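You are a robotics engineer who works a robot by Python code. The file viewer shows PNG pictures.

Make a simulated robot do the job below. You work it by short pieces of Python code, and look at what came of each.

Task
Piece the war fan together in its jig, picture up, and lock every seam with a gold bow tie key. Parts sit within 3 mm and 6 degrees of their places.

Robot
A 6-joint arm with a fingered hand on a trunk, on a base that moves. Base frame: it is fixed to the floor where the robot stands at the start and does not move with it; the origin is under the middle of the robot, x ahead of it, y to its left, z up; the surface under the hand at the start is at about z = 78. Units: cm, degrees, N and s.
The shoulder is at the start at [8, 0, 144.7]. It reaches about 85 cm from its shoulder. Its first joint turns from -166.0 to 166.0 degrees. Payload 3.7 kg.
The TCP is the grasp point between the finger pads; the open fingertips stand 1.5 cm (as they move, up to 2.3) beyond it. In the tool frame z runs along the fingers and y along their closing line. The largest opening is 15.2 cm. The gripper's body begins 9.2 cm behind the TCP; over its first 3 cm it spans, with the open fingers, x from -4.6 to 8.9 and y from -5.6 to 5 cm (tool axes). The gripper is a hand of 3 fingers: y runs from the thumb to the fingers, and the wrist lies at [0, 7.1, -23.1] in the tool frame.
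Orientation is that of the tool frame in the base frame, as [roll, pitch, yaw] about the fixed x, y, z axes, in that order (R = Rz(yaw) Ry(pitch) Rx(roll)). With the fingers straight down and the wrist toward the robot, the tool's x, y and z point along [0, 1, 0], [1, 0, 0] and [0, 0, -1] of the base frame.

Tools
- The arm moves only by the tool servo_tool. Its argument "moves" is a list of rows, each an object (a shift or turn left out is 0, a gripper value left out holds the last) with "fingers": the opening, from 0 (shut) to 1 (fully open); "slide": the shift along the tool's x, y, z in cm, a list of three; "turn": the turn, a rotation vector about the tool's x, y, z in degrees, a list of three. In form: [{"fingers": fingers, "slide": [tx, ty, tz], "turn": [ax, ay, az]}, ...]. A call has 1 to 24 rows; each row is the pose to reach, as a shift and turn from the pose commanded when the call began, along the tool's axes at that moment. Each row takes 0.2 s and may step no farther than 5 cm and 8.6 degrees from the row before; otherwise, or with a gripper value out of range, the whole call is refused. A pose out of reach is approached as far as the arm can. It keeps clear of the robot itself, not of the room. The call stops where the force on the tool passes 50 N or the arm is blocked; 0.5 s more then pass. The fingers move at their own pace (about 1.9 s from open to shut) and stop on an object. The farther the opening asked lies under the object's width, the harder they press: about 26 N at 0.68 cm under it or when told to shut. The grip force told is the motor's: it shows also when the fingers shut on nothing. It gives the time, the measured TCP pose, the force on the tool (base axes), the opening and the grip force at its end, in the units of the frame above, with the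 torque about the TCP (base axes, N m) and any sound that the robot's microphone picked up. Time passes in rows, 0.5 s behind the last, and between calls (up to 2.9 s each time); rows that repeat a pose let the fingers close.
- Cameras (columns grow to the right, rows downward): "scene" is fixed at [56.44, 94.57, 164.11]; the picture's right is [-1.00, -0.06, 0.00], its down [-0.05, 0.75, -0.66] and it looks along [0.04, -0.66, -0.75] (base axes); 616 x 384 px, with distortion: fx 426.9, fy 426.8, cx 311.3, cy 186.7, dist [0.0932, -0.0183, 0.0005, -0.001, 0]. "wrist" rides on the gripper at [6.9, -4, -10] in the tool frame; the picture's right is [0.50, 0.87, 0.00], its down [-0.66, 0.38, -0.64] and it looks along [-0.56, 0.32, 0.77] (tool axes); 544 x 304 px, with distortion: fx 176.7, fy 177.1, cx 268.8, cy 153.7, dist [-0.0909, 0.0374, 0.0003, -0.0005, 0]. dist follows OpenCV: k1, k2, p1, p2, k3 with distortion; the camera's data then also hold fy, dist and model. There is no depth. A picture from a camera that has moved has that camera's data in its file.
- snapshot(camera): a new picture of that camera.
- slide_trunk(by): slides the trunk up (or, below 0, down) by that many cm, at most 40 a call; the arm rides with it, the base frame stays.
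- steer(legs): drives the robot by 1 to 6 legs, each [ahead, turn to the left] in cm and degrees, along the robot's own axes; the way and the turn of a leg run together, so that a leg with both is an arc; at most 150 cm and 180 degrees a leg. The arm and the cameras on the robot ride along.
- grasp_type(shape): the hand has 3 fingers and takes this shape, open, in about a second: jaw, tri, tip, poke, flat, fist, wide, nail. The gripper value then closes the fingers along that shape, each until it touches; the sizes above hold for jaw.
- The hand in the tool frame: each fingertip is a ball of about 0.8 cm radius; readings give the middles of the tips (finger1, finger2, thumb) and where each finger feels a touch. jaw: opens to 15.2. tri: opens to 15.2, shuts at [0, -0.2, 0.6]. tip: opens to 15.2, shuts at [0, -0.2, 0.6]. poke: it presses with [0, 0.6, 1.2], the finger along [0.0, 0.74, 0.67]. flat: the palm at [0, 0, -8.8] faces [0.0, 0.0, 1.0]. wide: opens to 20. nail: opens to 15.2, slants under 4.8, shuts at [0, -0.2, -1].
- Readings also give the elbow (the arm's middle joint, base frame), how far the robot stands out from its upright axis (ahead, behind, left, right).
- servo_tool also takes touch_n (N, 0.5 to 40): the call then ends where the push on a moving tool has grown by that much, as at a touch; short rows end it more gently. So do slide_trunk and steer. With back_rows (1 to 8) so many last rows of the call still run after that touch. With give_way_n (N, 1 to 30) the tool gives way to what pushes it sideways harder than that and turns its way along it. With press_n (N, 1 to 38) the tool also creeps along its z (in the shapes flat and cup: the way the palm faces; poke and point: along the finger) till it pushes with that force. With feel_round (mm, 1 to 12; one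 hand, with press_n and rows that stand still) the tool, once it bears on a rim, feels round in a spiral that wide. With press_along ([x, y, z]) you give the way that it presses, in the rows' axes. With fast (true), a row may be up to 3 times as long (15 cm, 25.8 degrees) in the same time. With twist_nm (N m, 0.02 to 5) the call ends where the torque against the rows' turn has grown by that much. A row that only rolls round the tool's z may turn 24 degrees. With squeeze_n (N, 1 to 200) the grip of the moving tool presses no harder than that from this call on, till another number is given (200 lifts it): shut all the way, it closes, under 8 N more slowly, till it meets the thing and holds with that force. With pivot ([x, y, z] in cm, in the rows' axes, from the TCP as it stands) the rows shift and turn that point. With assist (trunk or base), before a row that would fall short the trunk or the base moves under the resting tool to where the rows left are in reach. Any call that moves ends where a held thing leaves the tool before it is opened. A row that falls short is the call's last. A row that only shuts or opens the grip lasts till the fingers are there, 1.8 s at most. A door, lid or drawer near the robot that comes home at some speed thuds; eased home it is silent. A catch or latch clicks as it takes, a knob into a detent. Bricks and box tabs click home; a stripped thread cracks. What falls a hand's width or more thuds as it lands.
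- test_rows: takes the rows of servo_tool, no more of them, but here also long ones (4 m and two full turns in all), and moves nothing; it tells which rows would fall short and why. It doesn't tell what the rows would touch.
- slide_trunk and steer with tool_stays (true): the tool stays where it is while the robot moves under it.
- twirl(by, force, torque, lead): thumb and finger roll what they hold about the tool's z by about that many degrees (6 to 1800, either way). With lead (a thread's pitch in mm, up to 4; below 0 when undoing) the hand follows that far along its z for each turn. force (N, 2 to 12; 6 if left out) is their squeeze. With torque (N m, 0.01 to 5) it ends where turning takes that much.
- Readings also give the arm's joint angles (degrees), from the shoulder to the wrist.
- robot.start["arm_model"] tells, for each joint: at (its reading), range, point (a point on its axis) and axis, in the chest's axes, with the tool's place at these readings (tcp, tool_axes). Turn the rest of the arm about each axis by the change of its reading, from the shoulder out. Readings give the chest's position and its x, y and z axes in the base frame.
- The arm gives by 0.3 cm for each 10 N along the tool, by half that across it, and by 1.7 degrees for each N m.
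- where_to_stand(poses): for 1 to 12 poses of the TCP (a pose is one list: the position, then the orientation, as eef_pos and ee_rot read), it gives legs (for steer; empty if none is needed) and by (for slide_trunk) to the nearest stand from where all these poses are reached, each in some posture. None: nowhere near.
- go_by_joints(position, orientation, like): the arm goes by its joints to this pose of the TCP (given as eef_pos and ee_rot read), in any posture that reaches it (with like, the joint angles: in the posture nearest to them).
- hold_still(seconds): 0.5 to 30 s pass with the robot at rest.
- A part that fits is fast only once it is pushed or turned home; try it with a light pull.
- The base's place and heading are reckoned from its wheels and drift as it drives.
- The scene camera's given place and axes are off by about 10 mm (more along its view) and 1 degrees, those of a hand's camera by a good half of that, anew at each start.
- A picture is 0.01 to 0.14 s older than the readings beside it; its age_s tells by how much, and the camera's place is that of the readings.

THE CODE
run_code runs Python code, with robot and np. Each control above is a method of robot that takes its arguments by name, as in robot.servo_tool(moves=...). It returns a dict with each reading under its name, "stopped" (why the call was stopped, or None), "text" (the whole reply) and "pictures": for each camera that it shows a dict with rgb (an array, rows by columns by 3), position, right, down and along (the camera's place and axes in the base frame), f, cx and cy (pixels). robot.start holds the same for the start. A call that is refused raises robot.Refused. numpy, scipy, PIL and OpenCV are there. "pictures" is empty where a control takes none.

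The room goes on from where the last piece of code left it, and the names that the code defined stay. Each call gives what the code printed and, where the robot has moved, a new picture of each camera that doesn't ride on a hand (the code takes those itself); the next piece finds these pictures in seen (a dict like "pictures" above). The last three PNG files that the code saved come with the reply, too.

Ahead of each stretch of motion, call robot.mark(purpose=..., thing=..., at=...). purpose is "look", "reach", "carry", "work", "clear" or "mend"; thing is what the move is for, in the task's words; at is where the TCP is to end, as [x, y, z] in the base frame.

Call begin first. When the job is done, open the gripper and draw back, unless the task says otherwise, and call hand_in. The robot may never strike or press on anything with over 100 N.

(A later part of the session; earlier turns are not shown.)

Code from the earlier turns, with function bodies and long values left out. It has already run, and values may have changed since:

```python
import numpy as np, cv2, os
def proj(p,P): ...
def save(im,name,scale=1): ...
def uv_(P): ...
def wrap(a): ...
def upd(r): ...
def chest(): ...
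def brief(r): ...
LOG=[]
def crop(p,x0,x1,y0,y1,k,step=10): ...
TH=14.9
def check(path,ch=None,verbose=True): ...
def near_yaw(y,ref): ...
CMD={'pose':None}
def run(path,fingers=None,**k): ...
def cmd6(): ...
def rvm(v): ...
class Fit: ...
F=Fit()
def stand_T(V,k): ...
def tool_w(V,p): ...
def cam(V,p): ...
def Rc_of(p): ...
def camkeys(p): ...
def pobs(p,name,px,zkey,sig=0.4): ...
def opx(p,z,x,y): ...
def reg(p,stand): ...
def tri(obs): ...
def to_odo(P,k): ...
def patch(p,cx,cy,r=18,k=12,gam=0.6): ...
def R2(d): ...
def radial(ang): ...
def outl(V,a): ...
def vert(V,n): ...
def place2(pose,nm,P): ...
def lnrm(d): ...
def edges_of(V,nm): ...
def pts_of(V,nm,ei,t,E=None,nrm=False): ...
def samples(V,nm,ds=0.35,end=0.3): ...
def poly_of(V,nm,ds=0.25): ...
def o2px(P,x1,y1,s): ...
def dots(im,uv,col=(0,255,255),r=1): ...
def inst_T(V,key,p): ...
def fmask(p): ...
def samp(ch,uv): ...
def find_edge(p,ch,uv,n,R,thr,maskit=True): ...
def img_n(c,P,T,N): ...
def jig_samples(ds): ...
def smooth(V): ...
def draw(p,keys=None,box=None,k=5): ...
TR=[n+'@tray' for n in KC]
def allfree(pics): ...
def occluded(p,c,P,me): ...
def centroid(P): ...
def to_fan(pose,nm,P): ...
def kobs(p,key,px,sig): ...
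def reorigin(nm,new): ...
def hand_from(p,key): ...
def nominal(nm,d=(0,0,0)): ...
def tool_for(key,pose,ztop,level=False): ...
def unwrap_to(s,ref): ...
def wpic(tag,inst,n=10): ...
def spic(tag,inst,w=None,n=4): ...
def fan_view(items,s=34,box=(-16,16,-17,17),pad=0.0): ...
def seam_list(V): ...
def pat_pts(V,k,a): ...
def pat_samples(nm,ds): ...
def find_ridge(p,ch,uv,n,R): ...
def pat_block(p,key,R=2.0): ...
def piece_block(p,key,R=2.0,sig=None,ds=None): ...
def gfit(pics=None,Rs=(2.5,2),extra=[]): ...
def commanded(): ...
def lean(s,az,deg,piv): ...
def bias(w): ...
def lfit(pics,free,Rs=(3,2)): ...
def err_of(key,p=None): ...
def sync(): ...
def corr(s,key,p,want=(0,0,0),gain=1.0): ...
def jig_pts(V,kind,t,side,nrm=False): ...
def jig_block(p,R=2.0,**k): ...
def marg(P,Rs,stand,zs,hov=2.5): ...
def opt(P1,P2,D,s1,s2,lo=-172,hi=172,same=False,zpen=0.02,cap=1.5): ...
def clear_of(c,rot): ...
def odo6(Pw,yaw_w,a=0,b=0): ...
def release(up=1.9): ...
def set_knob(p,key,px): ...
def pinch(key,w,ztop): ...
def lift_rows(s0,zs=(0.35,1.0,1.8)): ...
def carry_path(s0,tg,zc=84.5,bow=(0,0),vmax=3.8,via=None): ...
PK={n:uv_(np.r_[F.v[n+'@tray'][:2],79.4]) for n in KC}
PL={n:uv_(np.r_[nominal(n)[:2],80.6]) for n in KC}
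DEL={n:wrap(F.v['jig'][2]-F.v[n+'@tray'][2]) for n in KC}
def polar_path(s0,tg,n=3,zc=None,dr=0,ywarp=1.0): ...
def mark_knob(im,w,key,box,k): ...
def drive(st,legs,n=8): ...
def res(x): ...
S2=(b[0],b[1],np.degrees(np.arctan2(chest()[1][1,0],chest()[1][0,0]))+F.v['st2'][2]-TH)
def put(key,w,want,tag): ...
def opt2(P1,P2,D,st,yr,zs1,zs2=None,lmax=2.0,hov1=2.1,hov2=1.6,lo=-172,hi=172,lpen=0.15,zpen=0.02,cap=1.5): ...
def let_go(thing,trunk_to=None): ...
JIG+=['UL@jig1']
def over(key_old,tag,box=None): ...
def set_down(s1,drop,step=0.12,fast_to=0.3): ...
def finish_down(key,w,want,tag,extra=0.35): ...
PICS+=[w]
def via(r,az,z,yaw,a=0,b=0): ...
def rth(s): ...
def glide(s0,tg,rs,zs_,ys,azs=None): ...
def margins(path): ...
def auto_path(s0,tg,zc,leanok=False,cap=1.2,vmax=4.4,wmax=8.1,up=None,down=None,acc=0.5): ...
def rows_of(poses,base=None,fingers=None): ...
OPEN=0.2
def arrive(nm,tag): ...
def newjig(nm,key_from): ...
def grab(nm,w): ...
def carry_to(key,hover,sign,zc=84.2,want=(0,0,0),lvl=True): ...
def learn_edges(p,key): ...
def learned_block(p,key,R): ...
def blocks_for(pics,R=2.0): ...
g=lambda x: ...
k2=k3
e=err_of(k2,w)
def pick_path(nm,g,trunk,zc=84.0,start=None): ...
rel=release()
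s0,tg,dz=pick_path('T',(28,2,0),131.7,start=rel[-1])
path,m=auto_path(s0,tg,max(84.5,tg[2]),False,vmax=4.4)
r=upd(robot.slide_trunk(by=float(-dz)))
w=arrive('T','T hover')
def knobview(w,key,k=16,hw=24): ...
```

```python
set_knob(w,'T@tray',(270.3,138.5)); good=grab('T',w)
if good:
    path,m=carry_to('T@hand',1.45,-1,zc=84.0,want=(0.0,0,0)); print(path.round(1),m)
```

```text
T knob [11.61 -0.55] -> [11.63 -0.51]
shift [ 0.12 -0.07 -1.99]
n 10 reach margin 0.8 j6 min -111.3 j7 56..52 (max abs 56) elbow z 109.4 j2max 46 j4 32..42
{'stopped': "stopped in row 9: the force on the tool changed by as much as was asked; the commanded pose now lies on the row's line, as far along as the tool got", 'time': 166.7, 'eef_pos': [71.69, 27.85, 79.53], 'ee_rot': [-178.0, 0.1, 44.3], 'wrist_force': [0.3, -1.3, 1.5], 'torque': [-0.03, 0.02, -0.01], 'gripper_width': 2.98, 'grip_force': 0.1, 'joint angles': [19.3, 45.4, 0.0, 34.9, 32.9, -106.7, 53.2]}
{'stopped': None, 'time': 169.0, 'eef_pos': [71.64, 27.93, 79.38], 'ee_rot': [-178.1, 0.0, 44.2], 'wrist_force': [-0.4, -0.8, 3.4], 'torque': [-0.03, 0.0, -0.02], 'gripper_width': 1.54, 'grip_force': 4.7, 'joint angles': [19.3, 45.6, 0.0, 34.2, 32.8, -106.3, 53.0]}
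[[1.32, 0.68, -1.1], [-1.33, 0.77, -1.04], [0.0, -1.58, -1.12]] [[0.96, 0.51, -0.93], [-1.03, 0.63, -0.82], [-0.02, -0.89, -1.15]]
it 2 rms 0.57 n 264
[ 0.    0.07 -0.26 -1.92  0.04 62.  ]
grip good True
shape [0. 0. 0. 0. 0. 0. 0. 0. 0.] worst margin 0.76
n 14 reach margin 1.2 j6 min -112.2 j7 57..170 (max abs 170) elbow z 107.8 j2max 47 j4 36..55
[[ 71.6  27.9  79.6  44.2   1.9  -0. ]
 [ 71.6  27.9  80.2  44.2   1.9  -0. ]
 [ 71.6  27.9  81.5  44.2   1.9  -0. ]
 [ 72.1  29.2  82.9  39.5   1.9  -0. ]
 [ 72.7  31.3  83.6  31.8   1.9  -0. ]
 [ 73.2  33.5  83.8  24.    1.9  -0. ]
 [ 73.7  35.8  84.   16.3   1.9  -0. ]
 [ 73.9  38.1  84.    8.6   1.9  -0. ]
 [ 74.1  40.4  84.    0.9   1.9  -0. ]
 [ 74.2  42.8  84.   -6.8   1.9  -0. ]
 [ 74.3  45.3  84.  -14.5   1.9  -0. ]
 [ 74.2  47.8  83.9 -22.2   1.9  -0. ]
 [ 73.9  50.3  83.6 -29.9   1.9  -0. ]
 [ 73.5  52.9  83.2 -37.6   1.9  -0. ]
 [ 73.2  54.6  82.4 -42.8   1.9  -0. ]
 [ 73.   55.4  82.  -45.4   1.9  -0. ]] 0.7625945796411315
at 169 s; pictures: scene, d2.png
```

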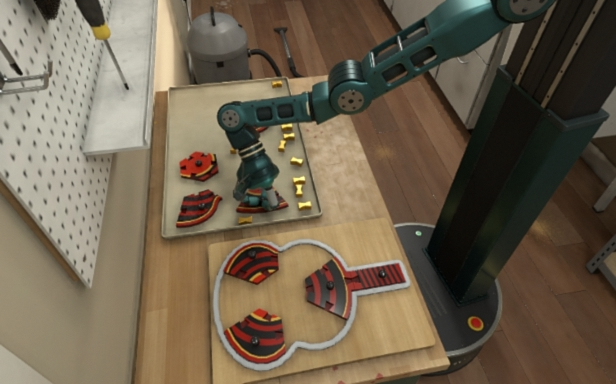

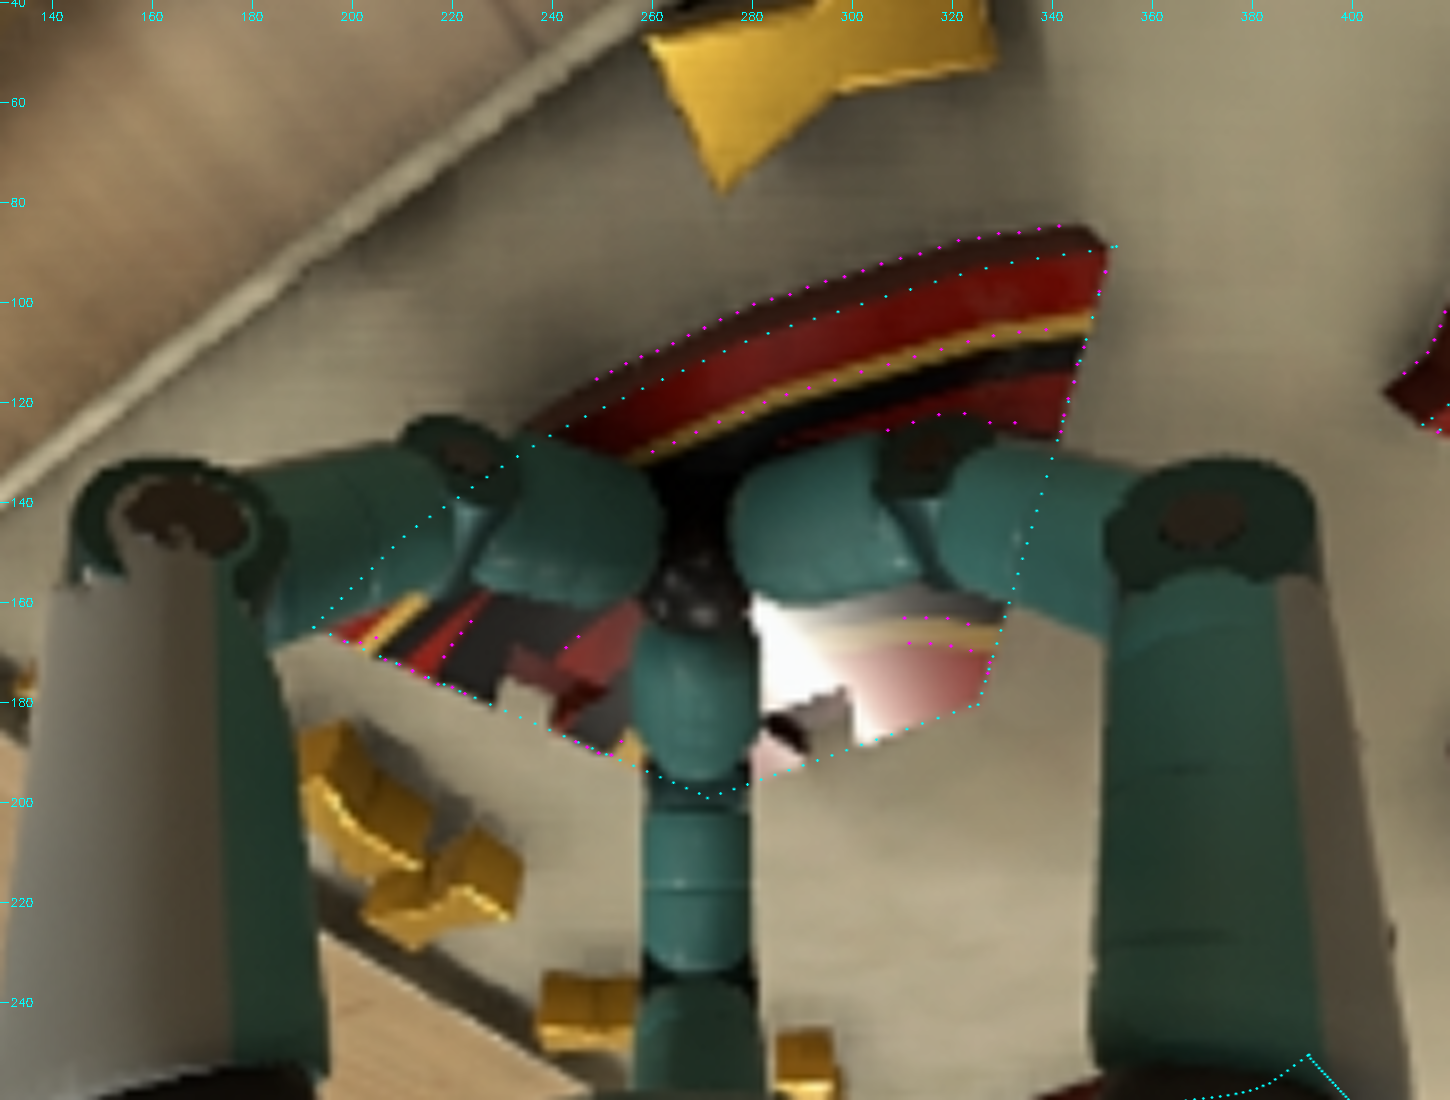

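```python
robot.mark(purpose='carry',thing='top piece of the fan',at=[float(path[-1][0]),float(path[-1][1]),80.6])
r=run(path); 
if r['stopped'] is None: w,k=over('T@hand','T over')
```

```text
{'stopped': None, 'time': 172.8, 'eef_pos': [72.89, 55.57, 82.32], 'ee_rot': [-178.0, 0.5, -45.4], 'wrist_force': [-0.1, -0.3, 0.4], 'torque': [0.03, 0.01, 0.01], 'gripper_width': 1.5, 'grip_force': 4.7, 'joint angles': [-13.0, 47.1, 0.0, 37.5, 7.2, -42.9, 169.8]}
it 2 rms 0.74 n 425
T@hand144 [ 0.    0.03 -0.25 -1.2   0.8  62.93] +- [0.02 0.02 0.03 0.26 0.48 0.32]
w44 [-0.13  0.03 -0.04 -0.04 -0.21 -0.01] +- [0.01 0.01 0.01 0.04 0.05 0.05]
T over [-0.05  0.25  0.85 82.43 -1.03 -0.26]
at 173 s; pictures: scene, d1.png
```

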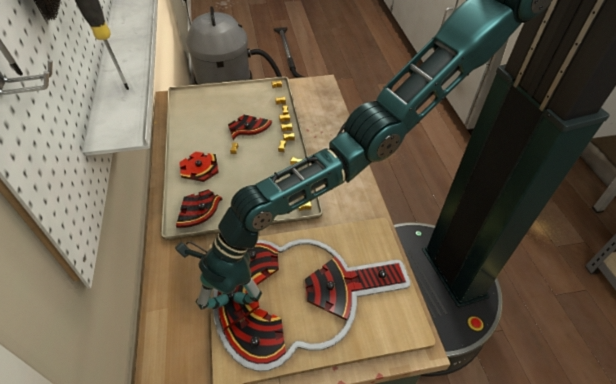

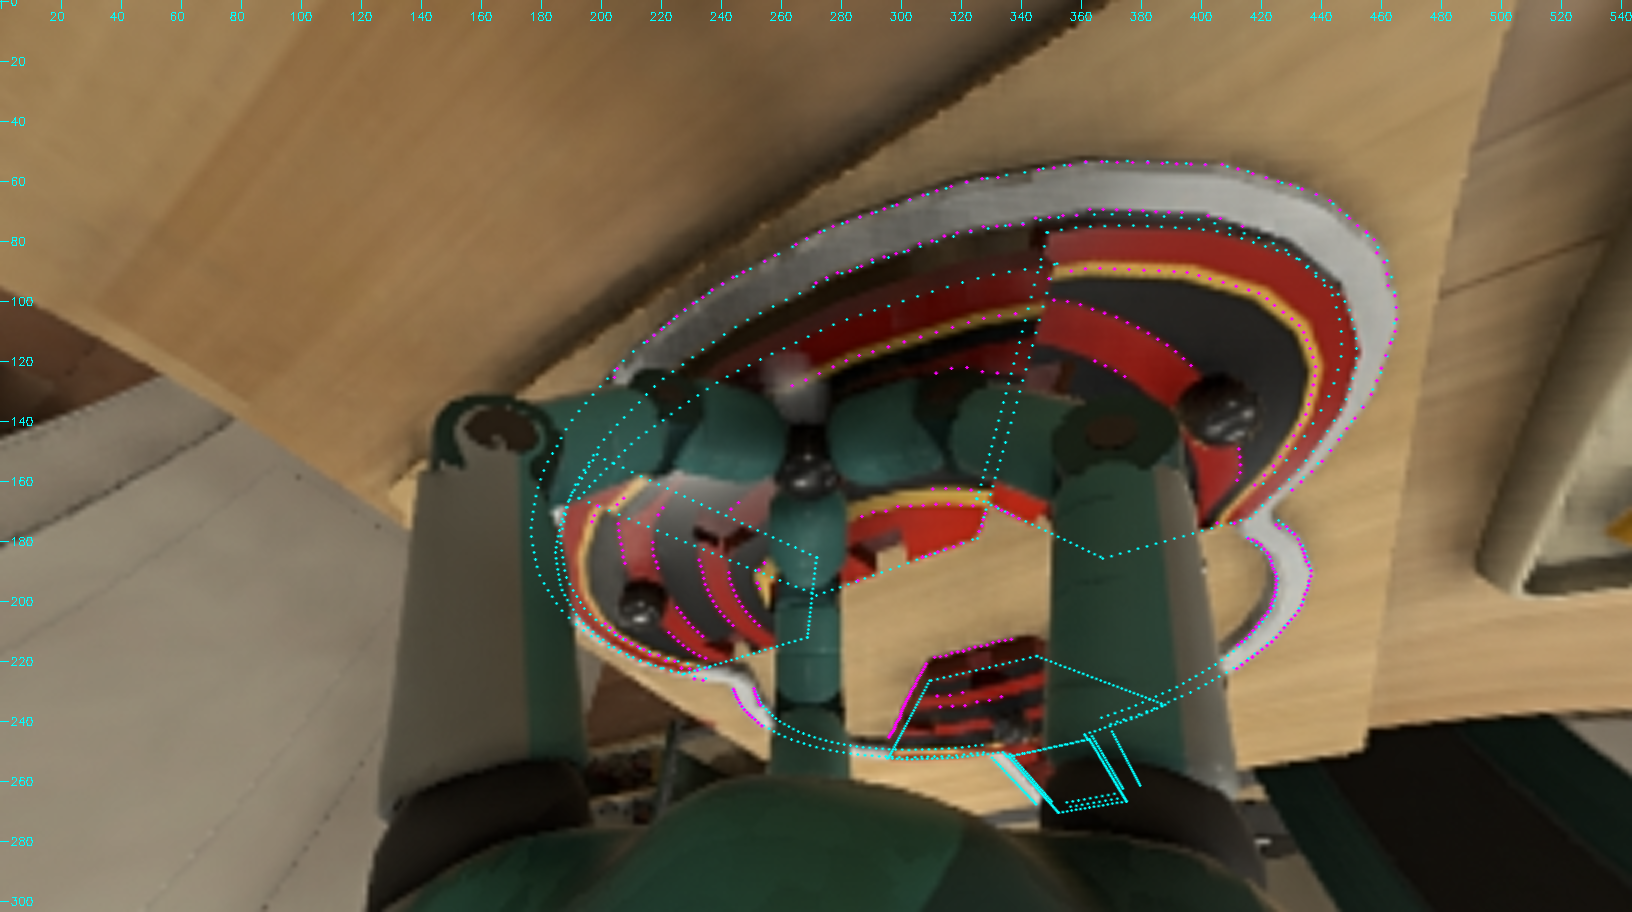

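```python
def align(k,w,want,tag,sink=0.25,gain=1.0):
    sync(); s0=cmd6(); s1=corr(s0,k,w,want,gain)
    path=np.array([s0+(s1-s0)*f+np.r_[0,0,-d,0,0,0] for f,d in ((0.65,sink*0.45),(1,sink))]); check(path); r=run(path)
    return over(k,tag)
w,k=align(k,w,(0.02,0.01,0.1),'T over2',sink=0.3)
```

```text
n 2 reach margin 1.2 j6 min -42.4 j7 170..171 (max abs 171) elbow z 111.0 j2max 47 j4 36..37
{'stopped': None, 'time': 173.7, 'eef_pos': [73.22, 55.33, 81.76], 'ee_rot': [-178.0, 0.4, -46.3], 'wrist_force': [-0.4, -1.1, -0.1], 'torque': [-0.01, 0.01, 0.05], 'gripper_width': 1.5, 'grip_force': 4.7, 'joint angles': [-12.8, 47.4, 0.0, 36.1, 6.8, -41.8, 170.5]}
it 2 rms 0.73 n 420
T@hand145 [-0.    0.02 -0.26 -1.17  1.15 63.22] +- [0.02 0.02 0.03 0.31 0.47 0.3 ]
w45 [-0.17  0.02 -0.   -0.01 -0.13  0.05] +- [0.01 0.01 0.01 0.04 0.05 0.05]
T over2 [ 0.05 -0.03  0.37 82.08 -1.26  0.04]
at 174 s; pictures: scene, d1.png
```

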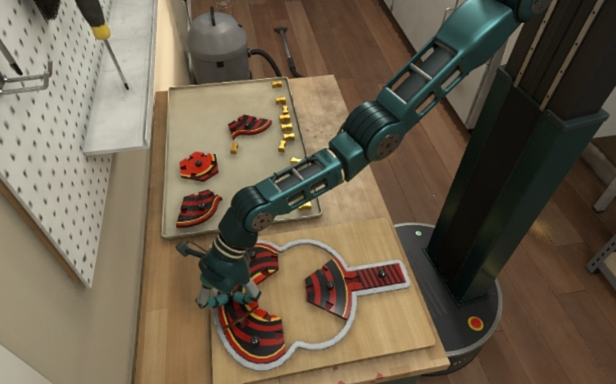

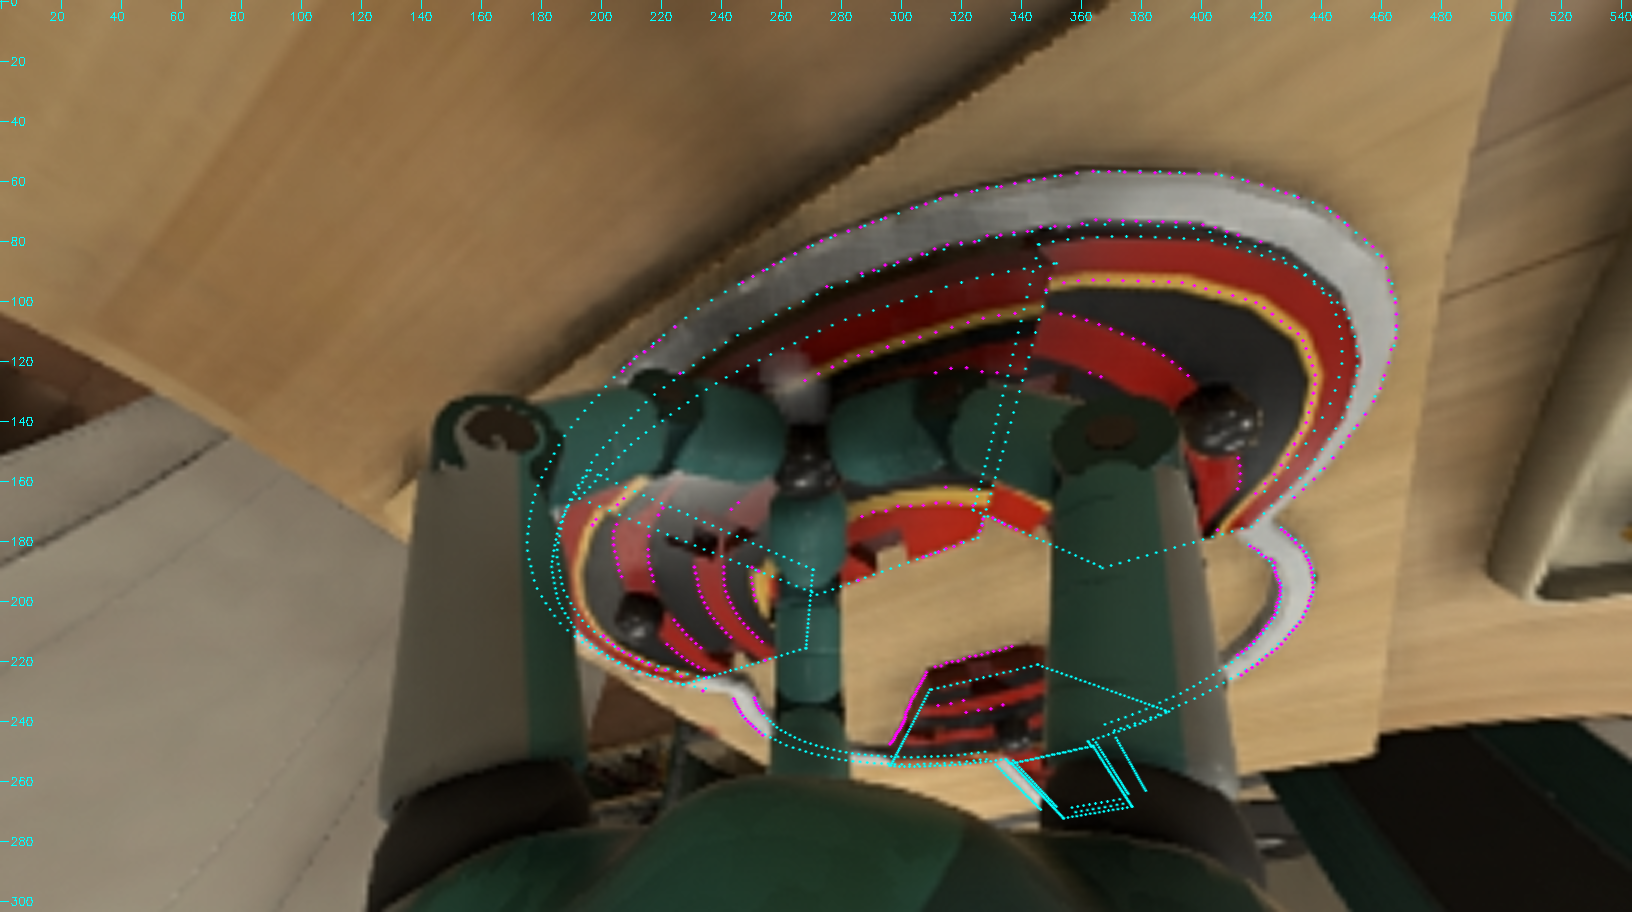

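```python
w,k2=put(k,w,(0.02,0.01,0.15),'T down'); save(draw(w,k=3),'d1.png')
```

```text
n 11 reach margin 0.4 j6 min -41.6 j7 171..170 (max abs 171) elbow z 111.1 j2max 50 j4 27..36
{'stopped': "stopped in row 10: the force on the tool changed by as much as was asked; the commanded pose now lies on the row's line, as far along as the tool got", 'time': 176.3, 'eef_pos': [73.22, 55.27, 80.68], 'ee_rot': [-177.9, 0.4, -46.2], 'wrist_force': [0.4, 0.0, 0.4], 'torque': [-0.01, -0.05, 0.0], 'gripper_width': 1.49, 'grip_force': 5.0, 'joint angles': [-12.8, 49.1, 0.0, 29.7, 7.5, -37.1, 169.6]}
it 3 rms 0.72 n 386
T down [ 0.01 -0.04 -0.26 80.87  0.08 -1.68] [[0.81, 0.46, -1.08], [-0.79, 0.5, -1.08], [-0.07, -0.92, -0.98]]
at 176 s; pictures: scene, d1.png
```

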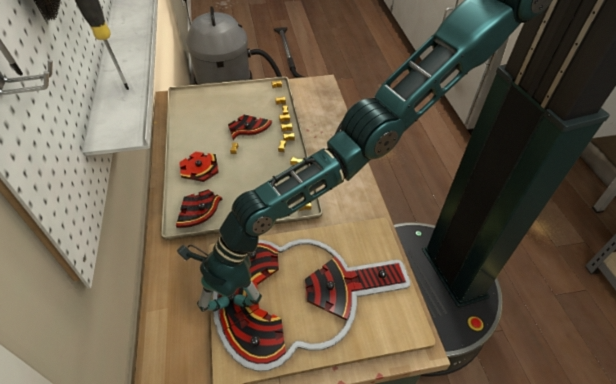

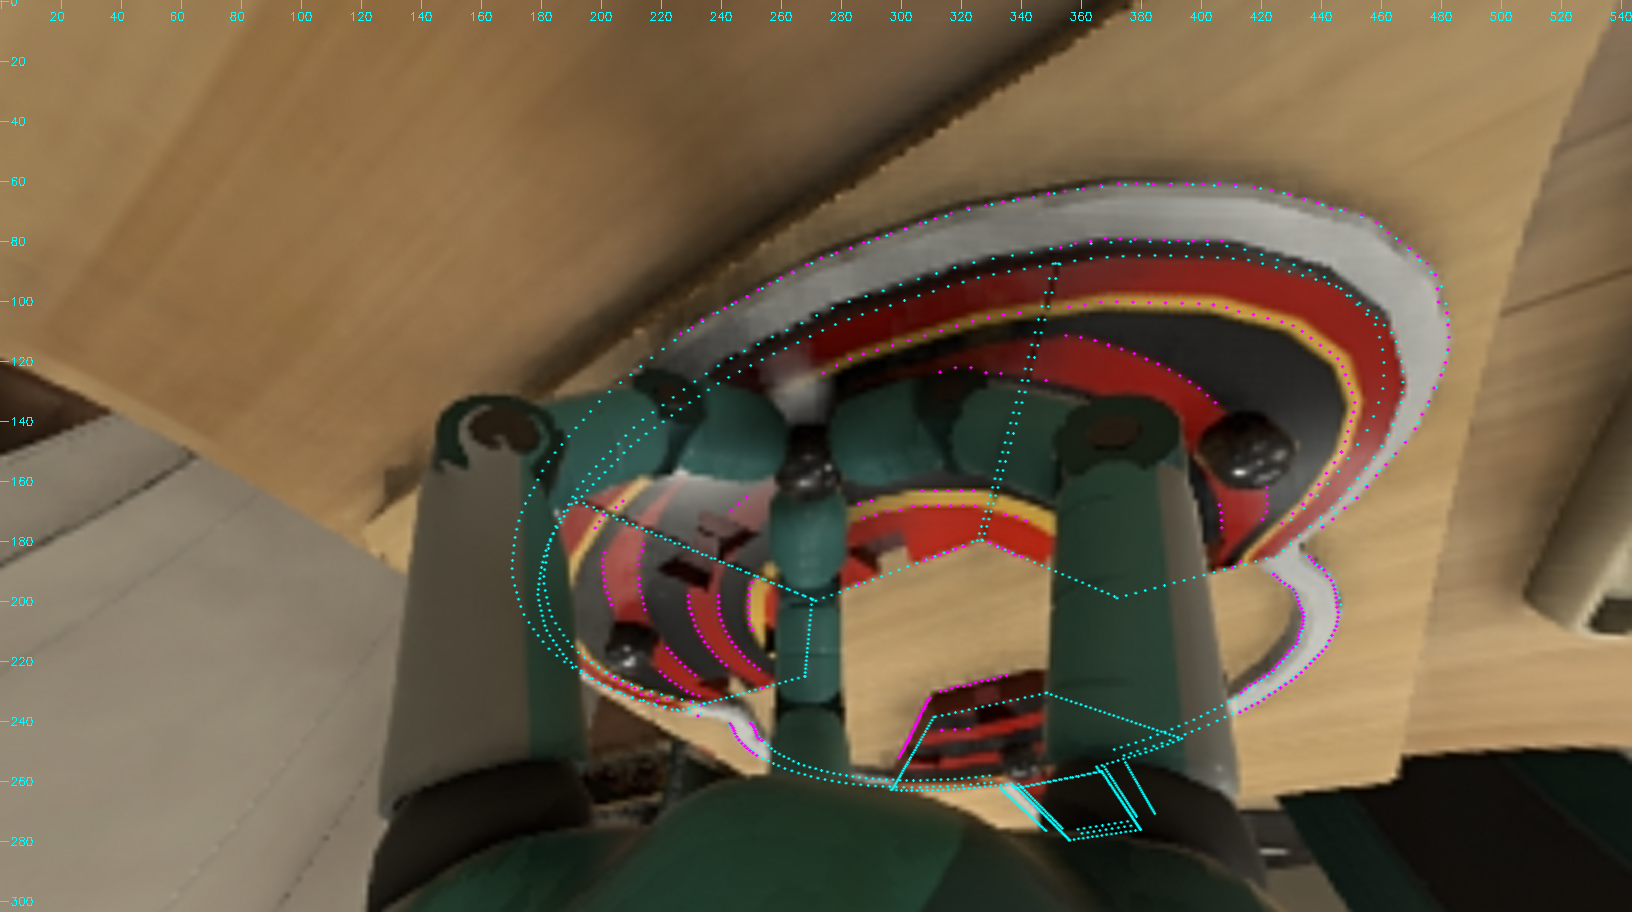

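```python
def seat(k2,tag,n=4,shift=(0,0),rows=4):
    sync(); s0=cmd6(); d=R2(F.v['jig'][2]-F.v['st2'][2])@np.array(shift)
    if np.any(d): r=run(np.array([s0+np.r_[d*f,0,0,0,0] for f in (0.5,0.9,1,1,1)]),press_n=n)
    else: r=upd(robot.servo_tool(moves=[{'fingers':0}]*rows,press_n=n)); brief(r)
    CMD['pose']=None; f=np.array(r['mean force']); print('force (fan axes)',(f[:2]@R2(F.v['jig'][2]-F.v['st2'][2])).round(1),f[2])
    k3=k2.split('@')[0]+'@handZ%d'%len(LOG); F.add(k3,F.v[k2],[.1,.1,.1,2,2,2],over=True)
    w=wpic(tag,[k3]+JIG); lfit([w],[k3]); print(tag,err_of(k3,w)); return w,k3
robot.mark(purpose='work',thing='top piece of the fan',at=[73.2,55.3,80.6])
w,k2=seat(k2,'T seat')
save(crop(dict(rgb=g(w['rgb'])),170,380,70,230,8),'d1.png')
```

```text
{'stopped': None, 'time': 177.6, 'eef_pos': [73.21, 55.29, 80.65], 'ee_rot': [-177.9, 0.4, -46.2], 'wrist_force': [-1.2, -1.2, 4.0], 'torque': [-0.04, 0.0, -0.01], 'gripper_width': 1.5, 'grip_force': 4.7, 'joint angles': [-12.8, 49.6, 0.0, 28.4, 7.6, -36.4, 169.4]}
force (fan axes) [-0.2  0.1] 2.76
it 3 rms 0.73 n 390
T seat [-0.02 -0.07 -0.55 80.85  0.22 -2.05]
at 178 s; pictures: scene, d1.png
```

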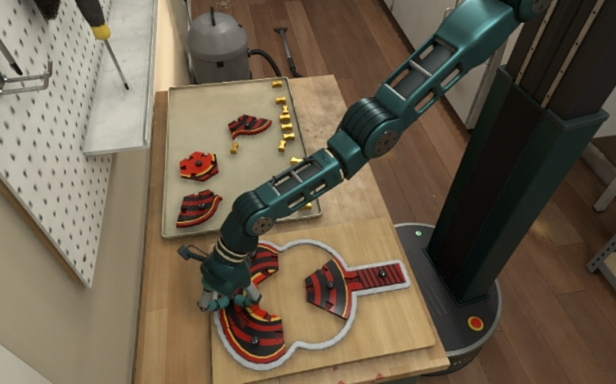

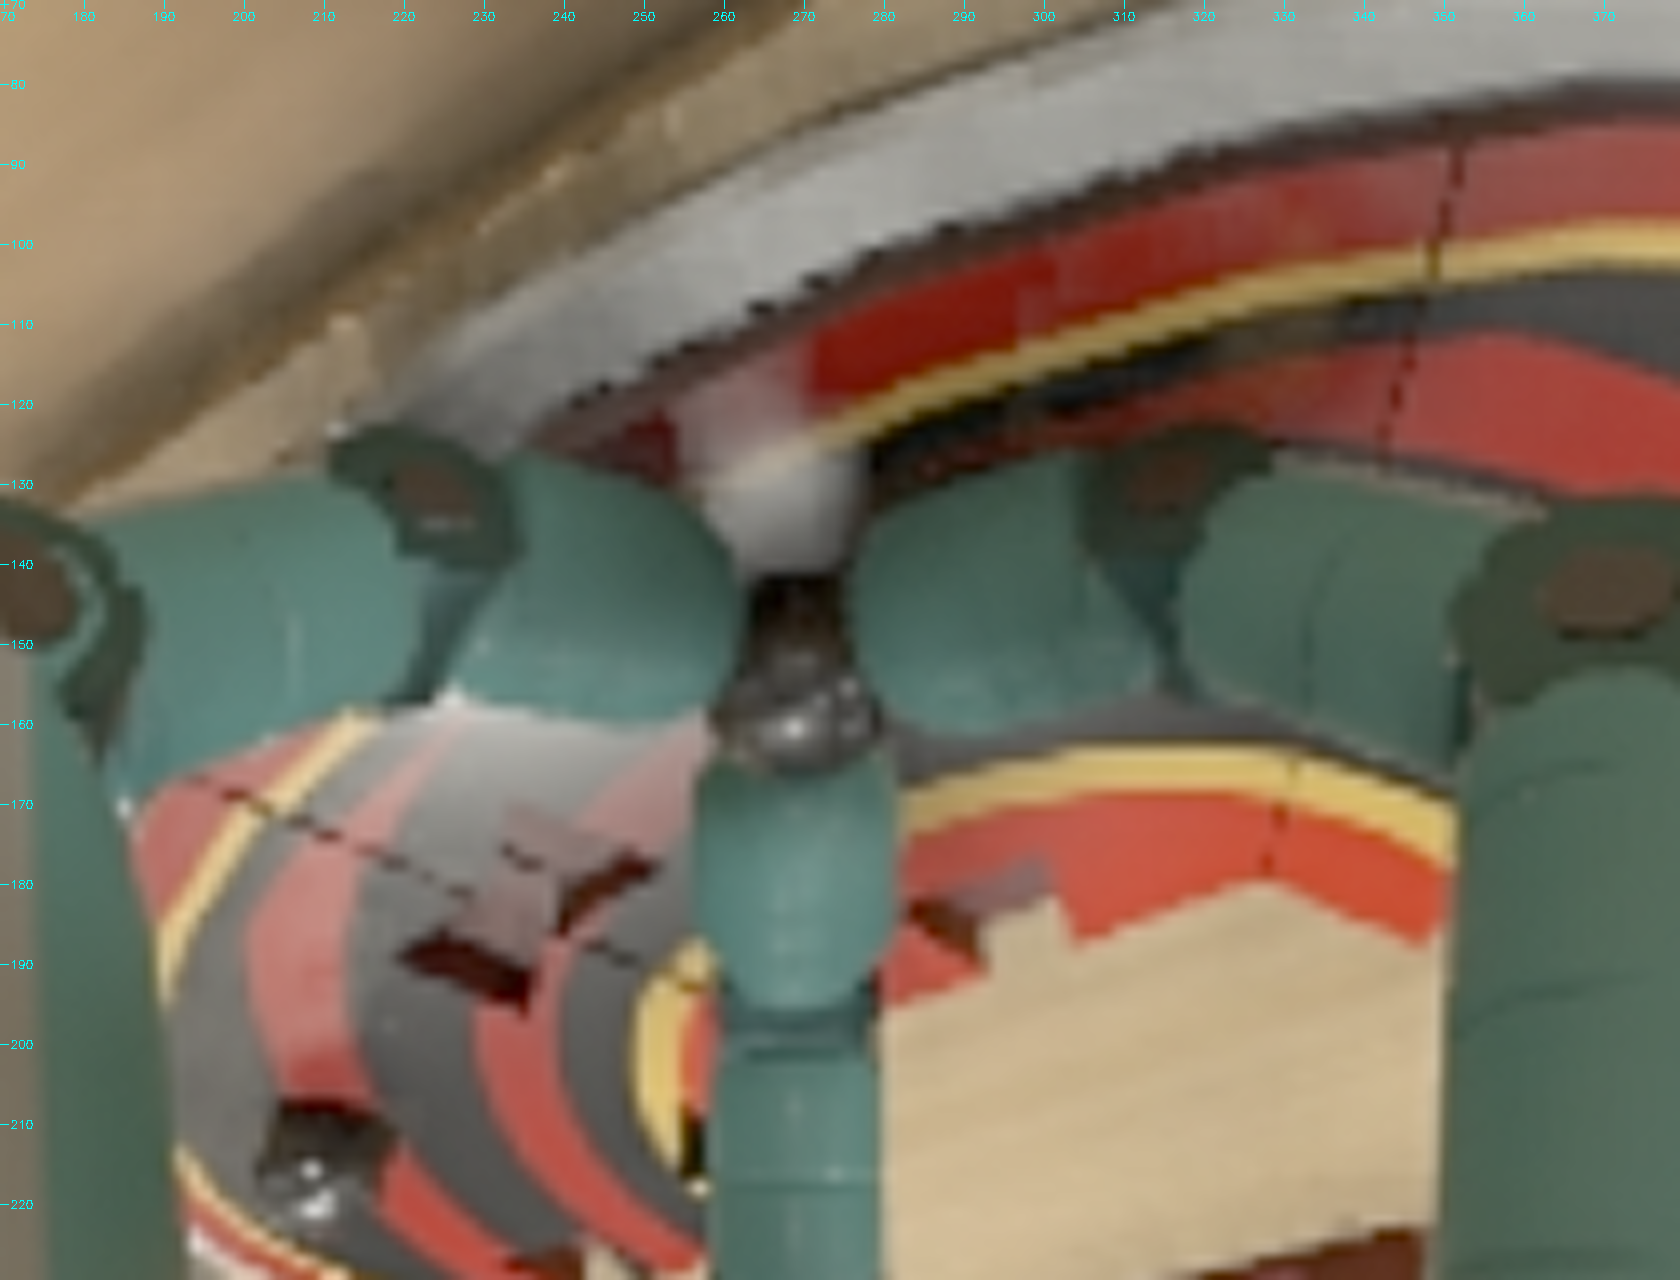

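```python
F.add('T@jig1',nominal('T',(0.02,-0.01,0.1)),[.08,.08,1.0]); kT=newjig('T','T@jig1')
F.add('T@jigx',F.v[kT],[.08,.08,1.0],over=True); w['inst']=[kT]+[x for x in JIG if x!=kT]
lfit([w],[kT]); print(err_of(kT)); PICS.append(w)
for nm in ['LR','LL','C']:
    PK[nm][:2]=uv_(F.v[nm+'@tray'][:2])[:2]; DEL[nm]=wrap(nominal(nm)[2]-F.v[nm+'@tray'][2])
b=opt2(PK['LR'],PL['LR'],DEL['LR'],S2,np.arange(250,330,1.),np.arange(110,144,2),lo=0,lmax=2.7)
b=opt2(PK['LR'],PL['LR'],DEL['LR'],S2,np.arange(250,330,1.),np.arange(110,144,2),np.arange(110,146,2),lo=0)
b=opt2(PK['LR'],PL['LR'],DEL['LR'],S2,np.arange(0,360,2.),np.arange(110,144,2),hi=0,lmax=2.7)
b=opt2(PK['LL'],PL['LL'],DEL['LL'],S2,np.arange(0,360,2.),np.arange(106,144,2),lo=0,lmax=2.7)
b=opt2(PK['LL'],PL['LL'],DEL['LL'],S2,np.arange(0,360,2.),np.arange(106,144,2),np.arange(106,146,2),lo=0)
b=opt2(PK['C'],PL['C'],DEL['C'],S2,np.arange(0,360,2.),np.arange(106,144,2),lo=0,lmax=2.7)
b=opt2(PK['C'],PL['C'],DEL['C'],S2,np.arange(0,360,2.),np.arange(106,144,2),np.arange(106,146,2),lo=0)
```

```text
it 3 rms 0.75 n 409
[-0.04 -0.13 -0.06 80.8   0.    0.  ]
g [271.    2.6   0. ] z 132 132 m -0.95 j7 169>70
g [277.   0.   0.] z 124 138 m 1.57 j7 165>56
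g [148.   -1.3  -2.3] z 110 110 m -4.37 j7 -61>-171
g [332.   -1.    1.7] z 114 114 m 1.18 j7 85>167
g [330.    0.4   0.6] z 110 122 m 1.48 j7 91>167
g [264.    1.4   0. ] z 116 116 m 1.23 j7 165>164
g [266.   0.   0.] z 112 116 m 1.46 j7 164>162
at 178 s; pictures: none, as the robot has not moved
```

```python
for za,zb in [(126,132),(127,133),(128,134),(126,134),(125,133),(125,135),(126,136),(124,134)]:
    b=opt2(PK['LR'],PL['LR'],DEL['LR'],S2,np.arange(260,300,1.),[za],[zb],lo=0,lmax=2.1,hov1=2.1,hov2=1.7)
```

```text
g [272.   0.   0.] z 126 132 m -0.79 j7 171>70
g [272.   0.   0.] z 127 133 m -0.23 j7 171>69
g [273.    0.4   0.6] z 128 134 m 0.21 j7 169>66
g [273.   0.   0.] z 126 134 m 0.20 j7 170>66
g [272.   -0.6  -0.4] z 125 133 m -0.22 j7 171>69
g [274.   0.   0.] z 125 135 m 0.66 j7 169>64
g [275.    0.8   0. ] z 126 136 m 1.09 j7 167>61
g [273.   0.   0.] z 124 134 m 0.13 j7 170>66
at 178 s; pictures: none, as the robot has not moved
```

```python
b=opt2(PK['LR'],PL['LR'],DEL['LR'],S2,np.arange(260,300,1.),[127],[135.5],lo=0,lmax=2.1,hov1=2.1,hov2=1.7); gLR=b[1]
F.v[kT][:]=nominal('T',(0.0,-0.04,0.0))
rel=release(); s0,tg,dz=pick_path('LR',gLR,127,start=rel[-1])
path,m=auto_path(s0,tg,max(84.5,tg[2]),False,vmax=4.4); print(path.round(1),dz)
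assert m>0.3
r=let_go('top piece of the fan'); assert r['gripper_width']>2.5
w0=wpic('T left',JIG); PICS.append(w0); save(draw(w0,k=3),'d3.png')
robot.mark(purpose='reach',thing='lower right piece of the fan',at=[float(tg[0]),float(tg[1]),79.4])
r=run(path,fingers=OPEN); assert r['stopped'] is None
w=wpic('LR high',TR); PICS.append(w); lfit([w],['LR@tray']); F.show('LR@tray',w['id'])
r=upd(robot.slide_trunk(by=float(-dz))); CMD['pose']=None; brief(r)
w=arrive('LR','LR hover'); save(np.hstack([knobview(w,'LR@tray'),knobview(LOG[-2],'LR@tray')]),'d2.png')
```

```text
g [274.    1.4   0. ] z 127 135.5 m 0.89 j7 168>62
yaw -46.2073312333486 -69.91107588309289 j7 [170.63248499 169.045777  ]
shape [ 1.4 -2.8 -1.8 -1.  -0.  -0.  -0.  -0.  -2.8] worst margin 0.87
n 9 reach margin 1.2 j6 min -60.6 j7 169..169 (max abs 169) elbow z 107.4 j2max 51 j4 37..62
[[ 74.3  55.   83.5 -46.2   2.1  -0.4]
 [ 76.3  53.6  85.6 -46.6   2.   -0.4]
 [ 76.3  49.5  86.  -47.5   1.9  -0.3]
 [ 76.5  45.3  86.1 -49.1   1.8  -0.2]
 [ 78.9  42.   86.1 -52.5   1.7  -0.2]
 [ 81.4  38.7  86.2 -56.9   1.6  -0.1]
 [ 83.4  35.2  87.2 -62.7   1.5  -0.1]
 [ 85.1  32.4  86.9 -67.6   1.4  -0. ]
 [ 85.9  31.2  86.1 -69.9   1.4   0. ]] 4.6299999999999955
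{'stopped': None, 'time': 180.4, 'eef_pos': [72.96, 55.22, 82.27], 'ee_rot': [-177.9, 0.4, -46.2], 'wrist_force': [0.2, -0.1, 0.3], 'torque': [0.0, 0.03, 0.0], 'gripper_width': 3.15, 'grip_force': 0.0, 'joint angles': [-12.9, 46.3, 0.0, 39.1, 6.5, -43.8, 170.9]}
{'stopped': None, 'time': 182.6, 'eef_pos': [85.74, 31.14, 86.12], 'ee_rot': [-178.6, 0.1, -70.3], 'wrist_force': [-0.1, -0.4, 0.1], 'torque': [0.02, 0.02, 0.0], 'gripper_width': 3.15, 'grip_force': 0.1, 'joint angles': [12.9, 49.1, 0.0, 42.2, 6.9, -50.5, 169.5]}
it 1 rms 0.35 n 172
LR@tray [  87.81   29.81 -115.21] +- [0.03 0.02 0.16]
w49 [-0.08  0.   -0.06  0.02  0.02 -0.01] +- [0.03 0.02 0.03 0.09 0.1  0.1 ]
{'stopped': None, 'time': 183.8, 'eef_pos': [85.71, 31.13, 81.58], 'ee_rot': [-178.7, 0.0, -70.2], 'wrist_force': [0.5, -0.3, -0.1], 'torque': [-0.01, 0.03, -0.03], 'gripper_width': 3.15, 'grip_force': 0.0, 'joint angles': [12.9, 49.1, 0.0, 42.2, 6.9, -50.5, 169.5]}
it 2 rms 0.39 n 95
LR@tray [  87.82   29.8  -115.11] +- [0.03 0.03 0.17]
w50 [-0.02  0.09 -0.02  0.03  0.   -0.  ] +- [0.03 0.03 0.03 0.09 0.1  0.09]
it 3 rms 0.65 n 326
{'UR@jig2': array([-0.02, -0.09, -0.23]), 'UL@jig2': array([0.05, 0.08, 0.08]), 'B@jig133': array([ 0.03,  0.03, -0.28]), 'H@jig141': array([ 0.05, -0.03, -0.02]), 'T@jig148': array([-0.01, -0.11,  0.04])}
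knob px 267.0 135.1
knob px 267.0 135.1
knob px 267.6 110.6
at 184 s; pictures: scene, d3.png, d1.png, d2.png
```

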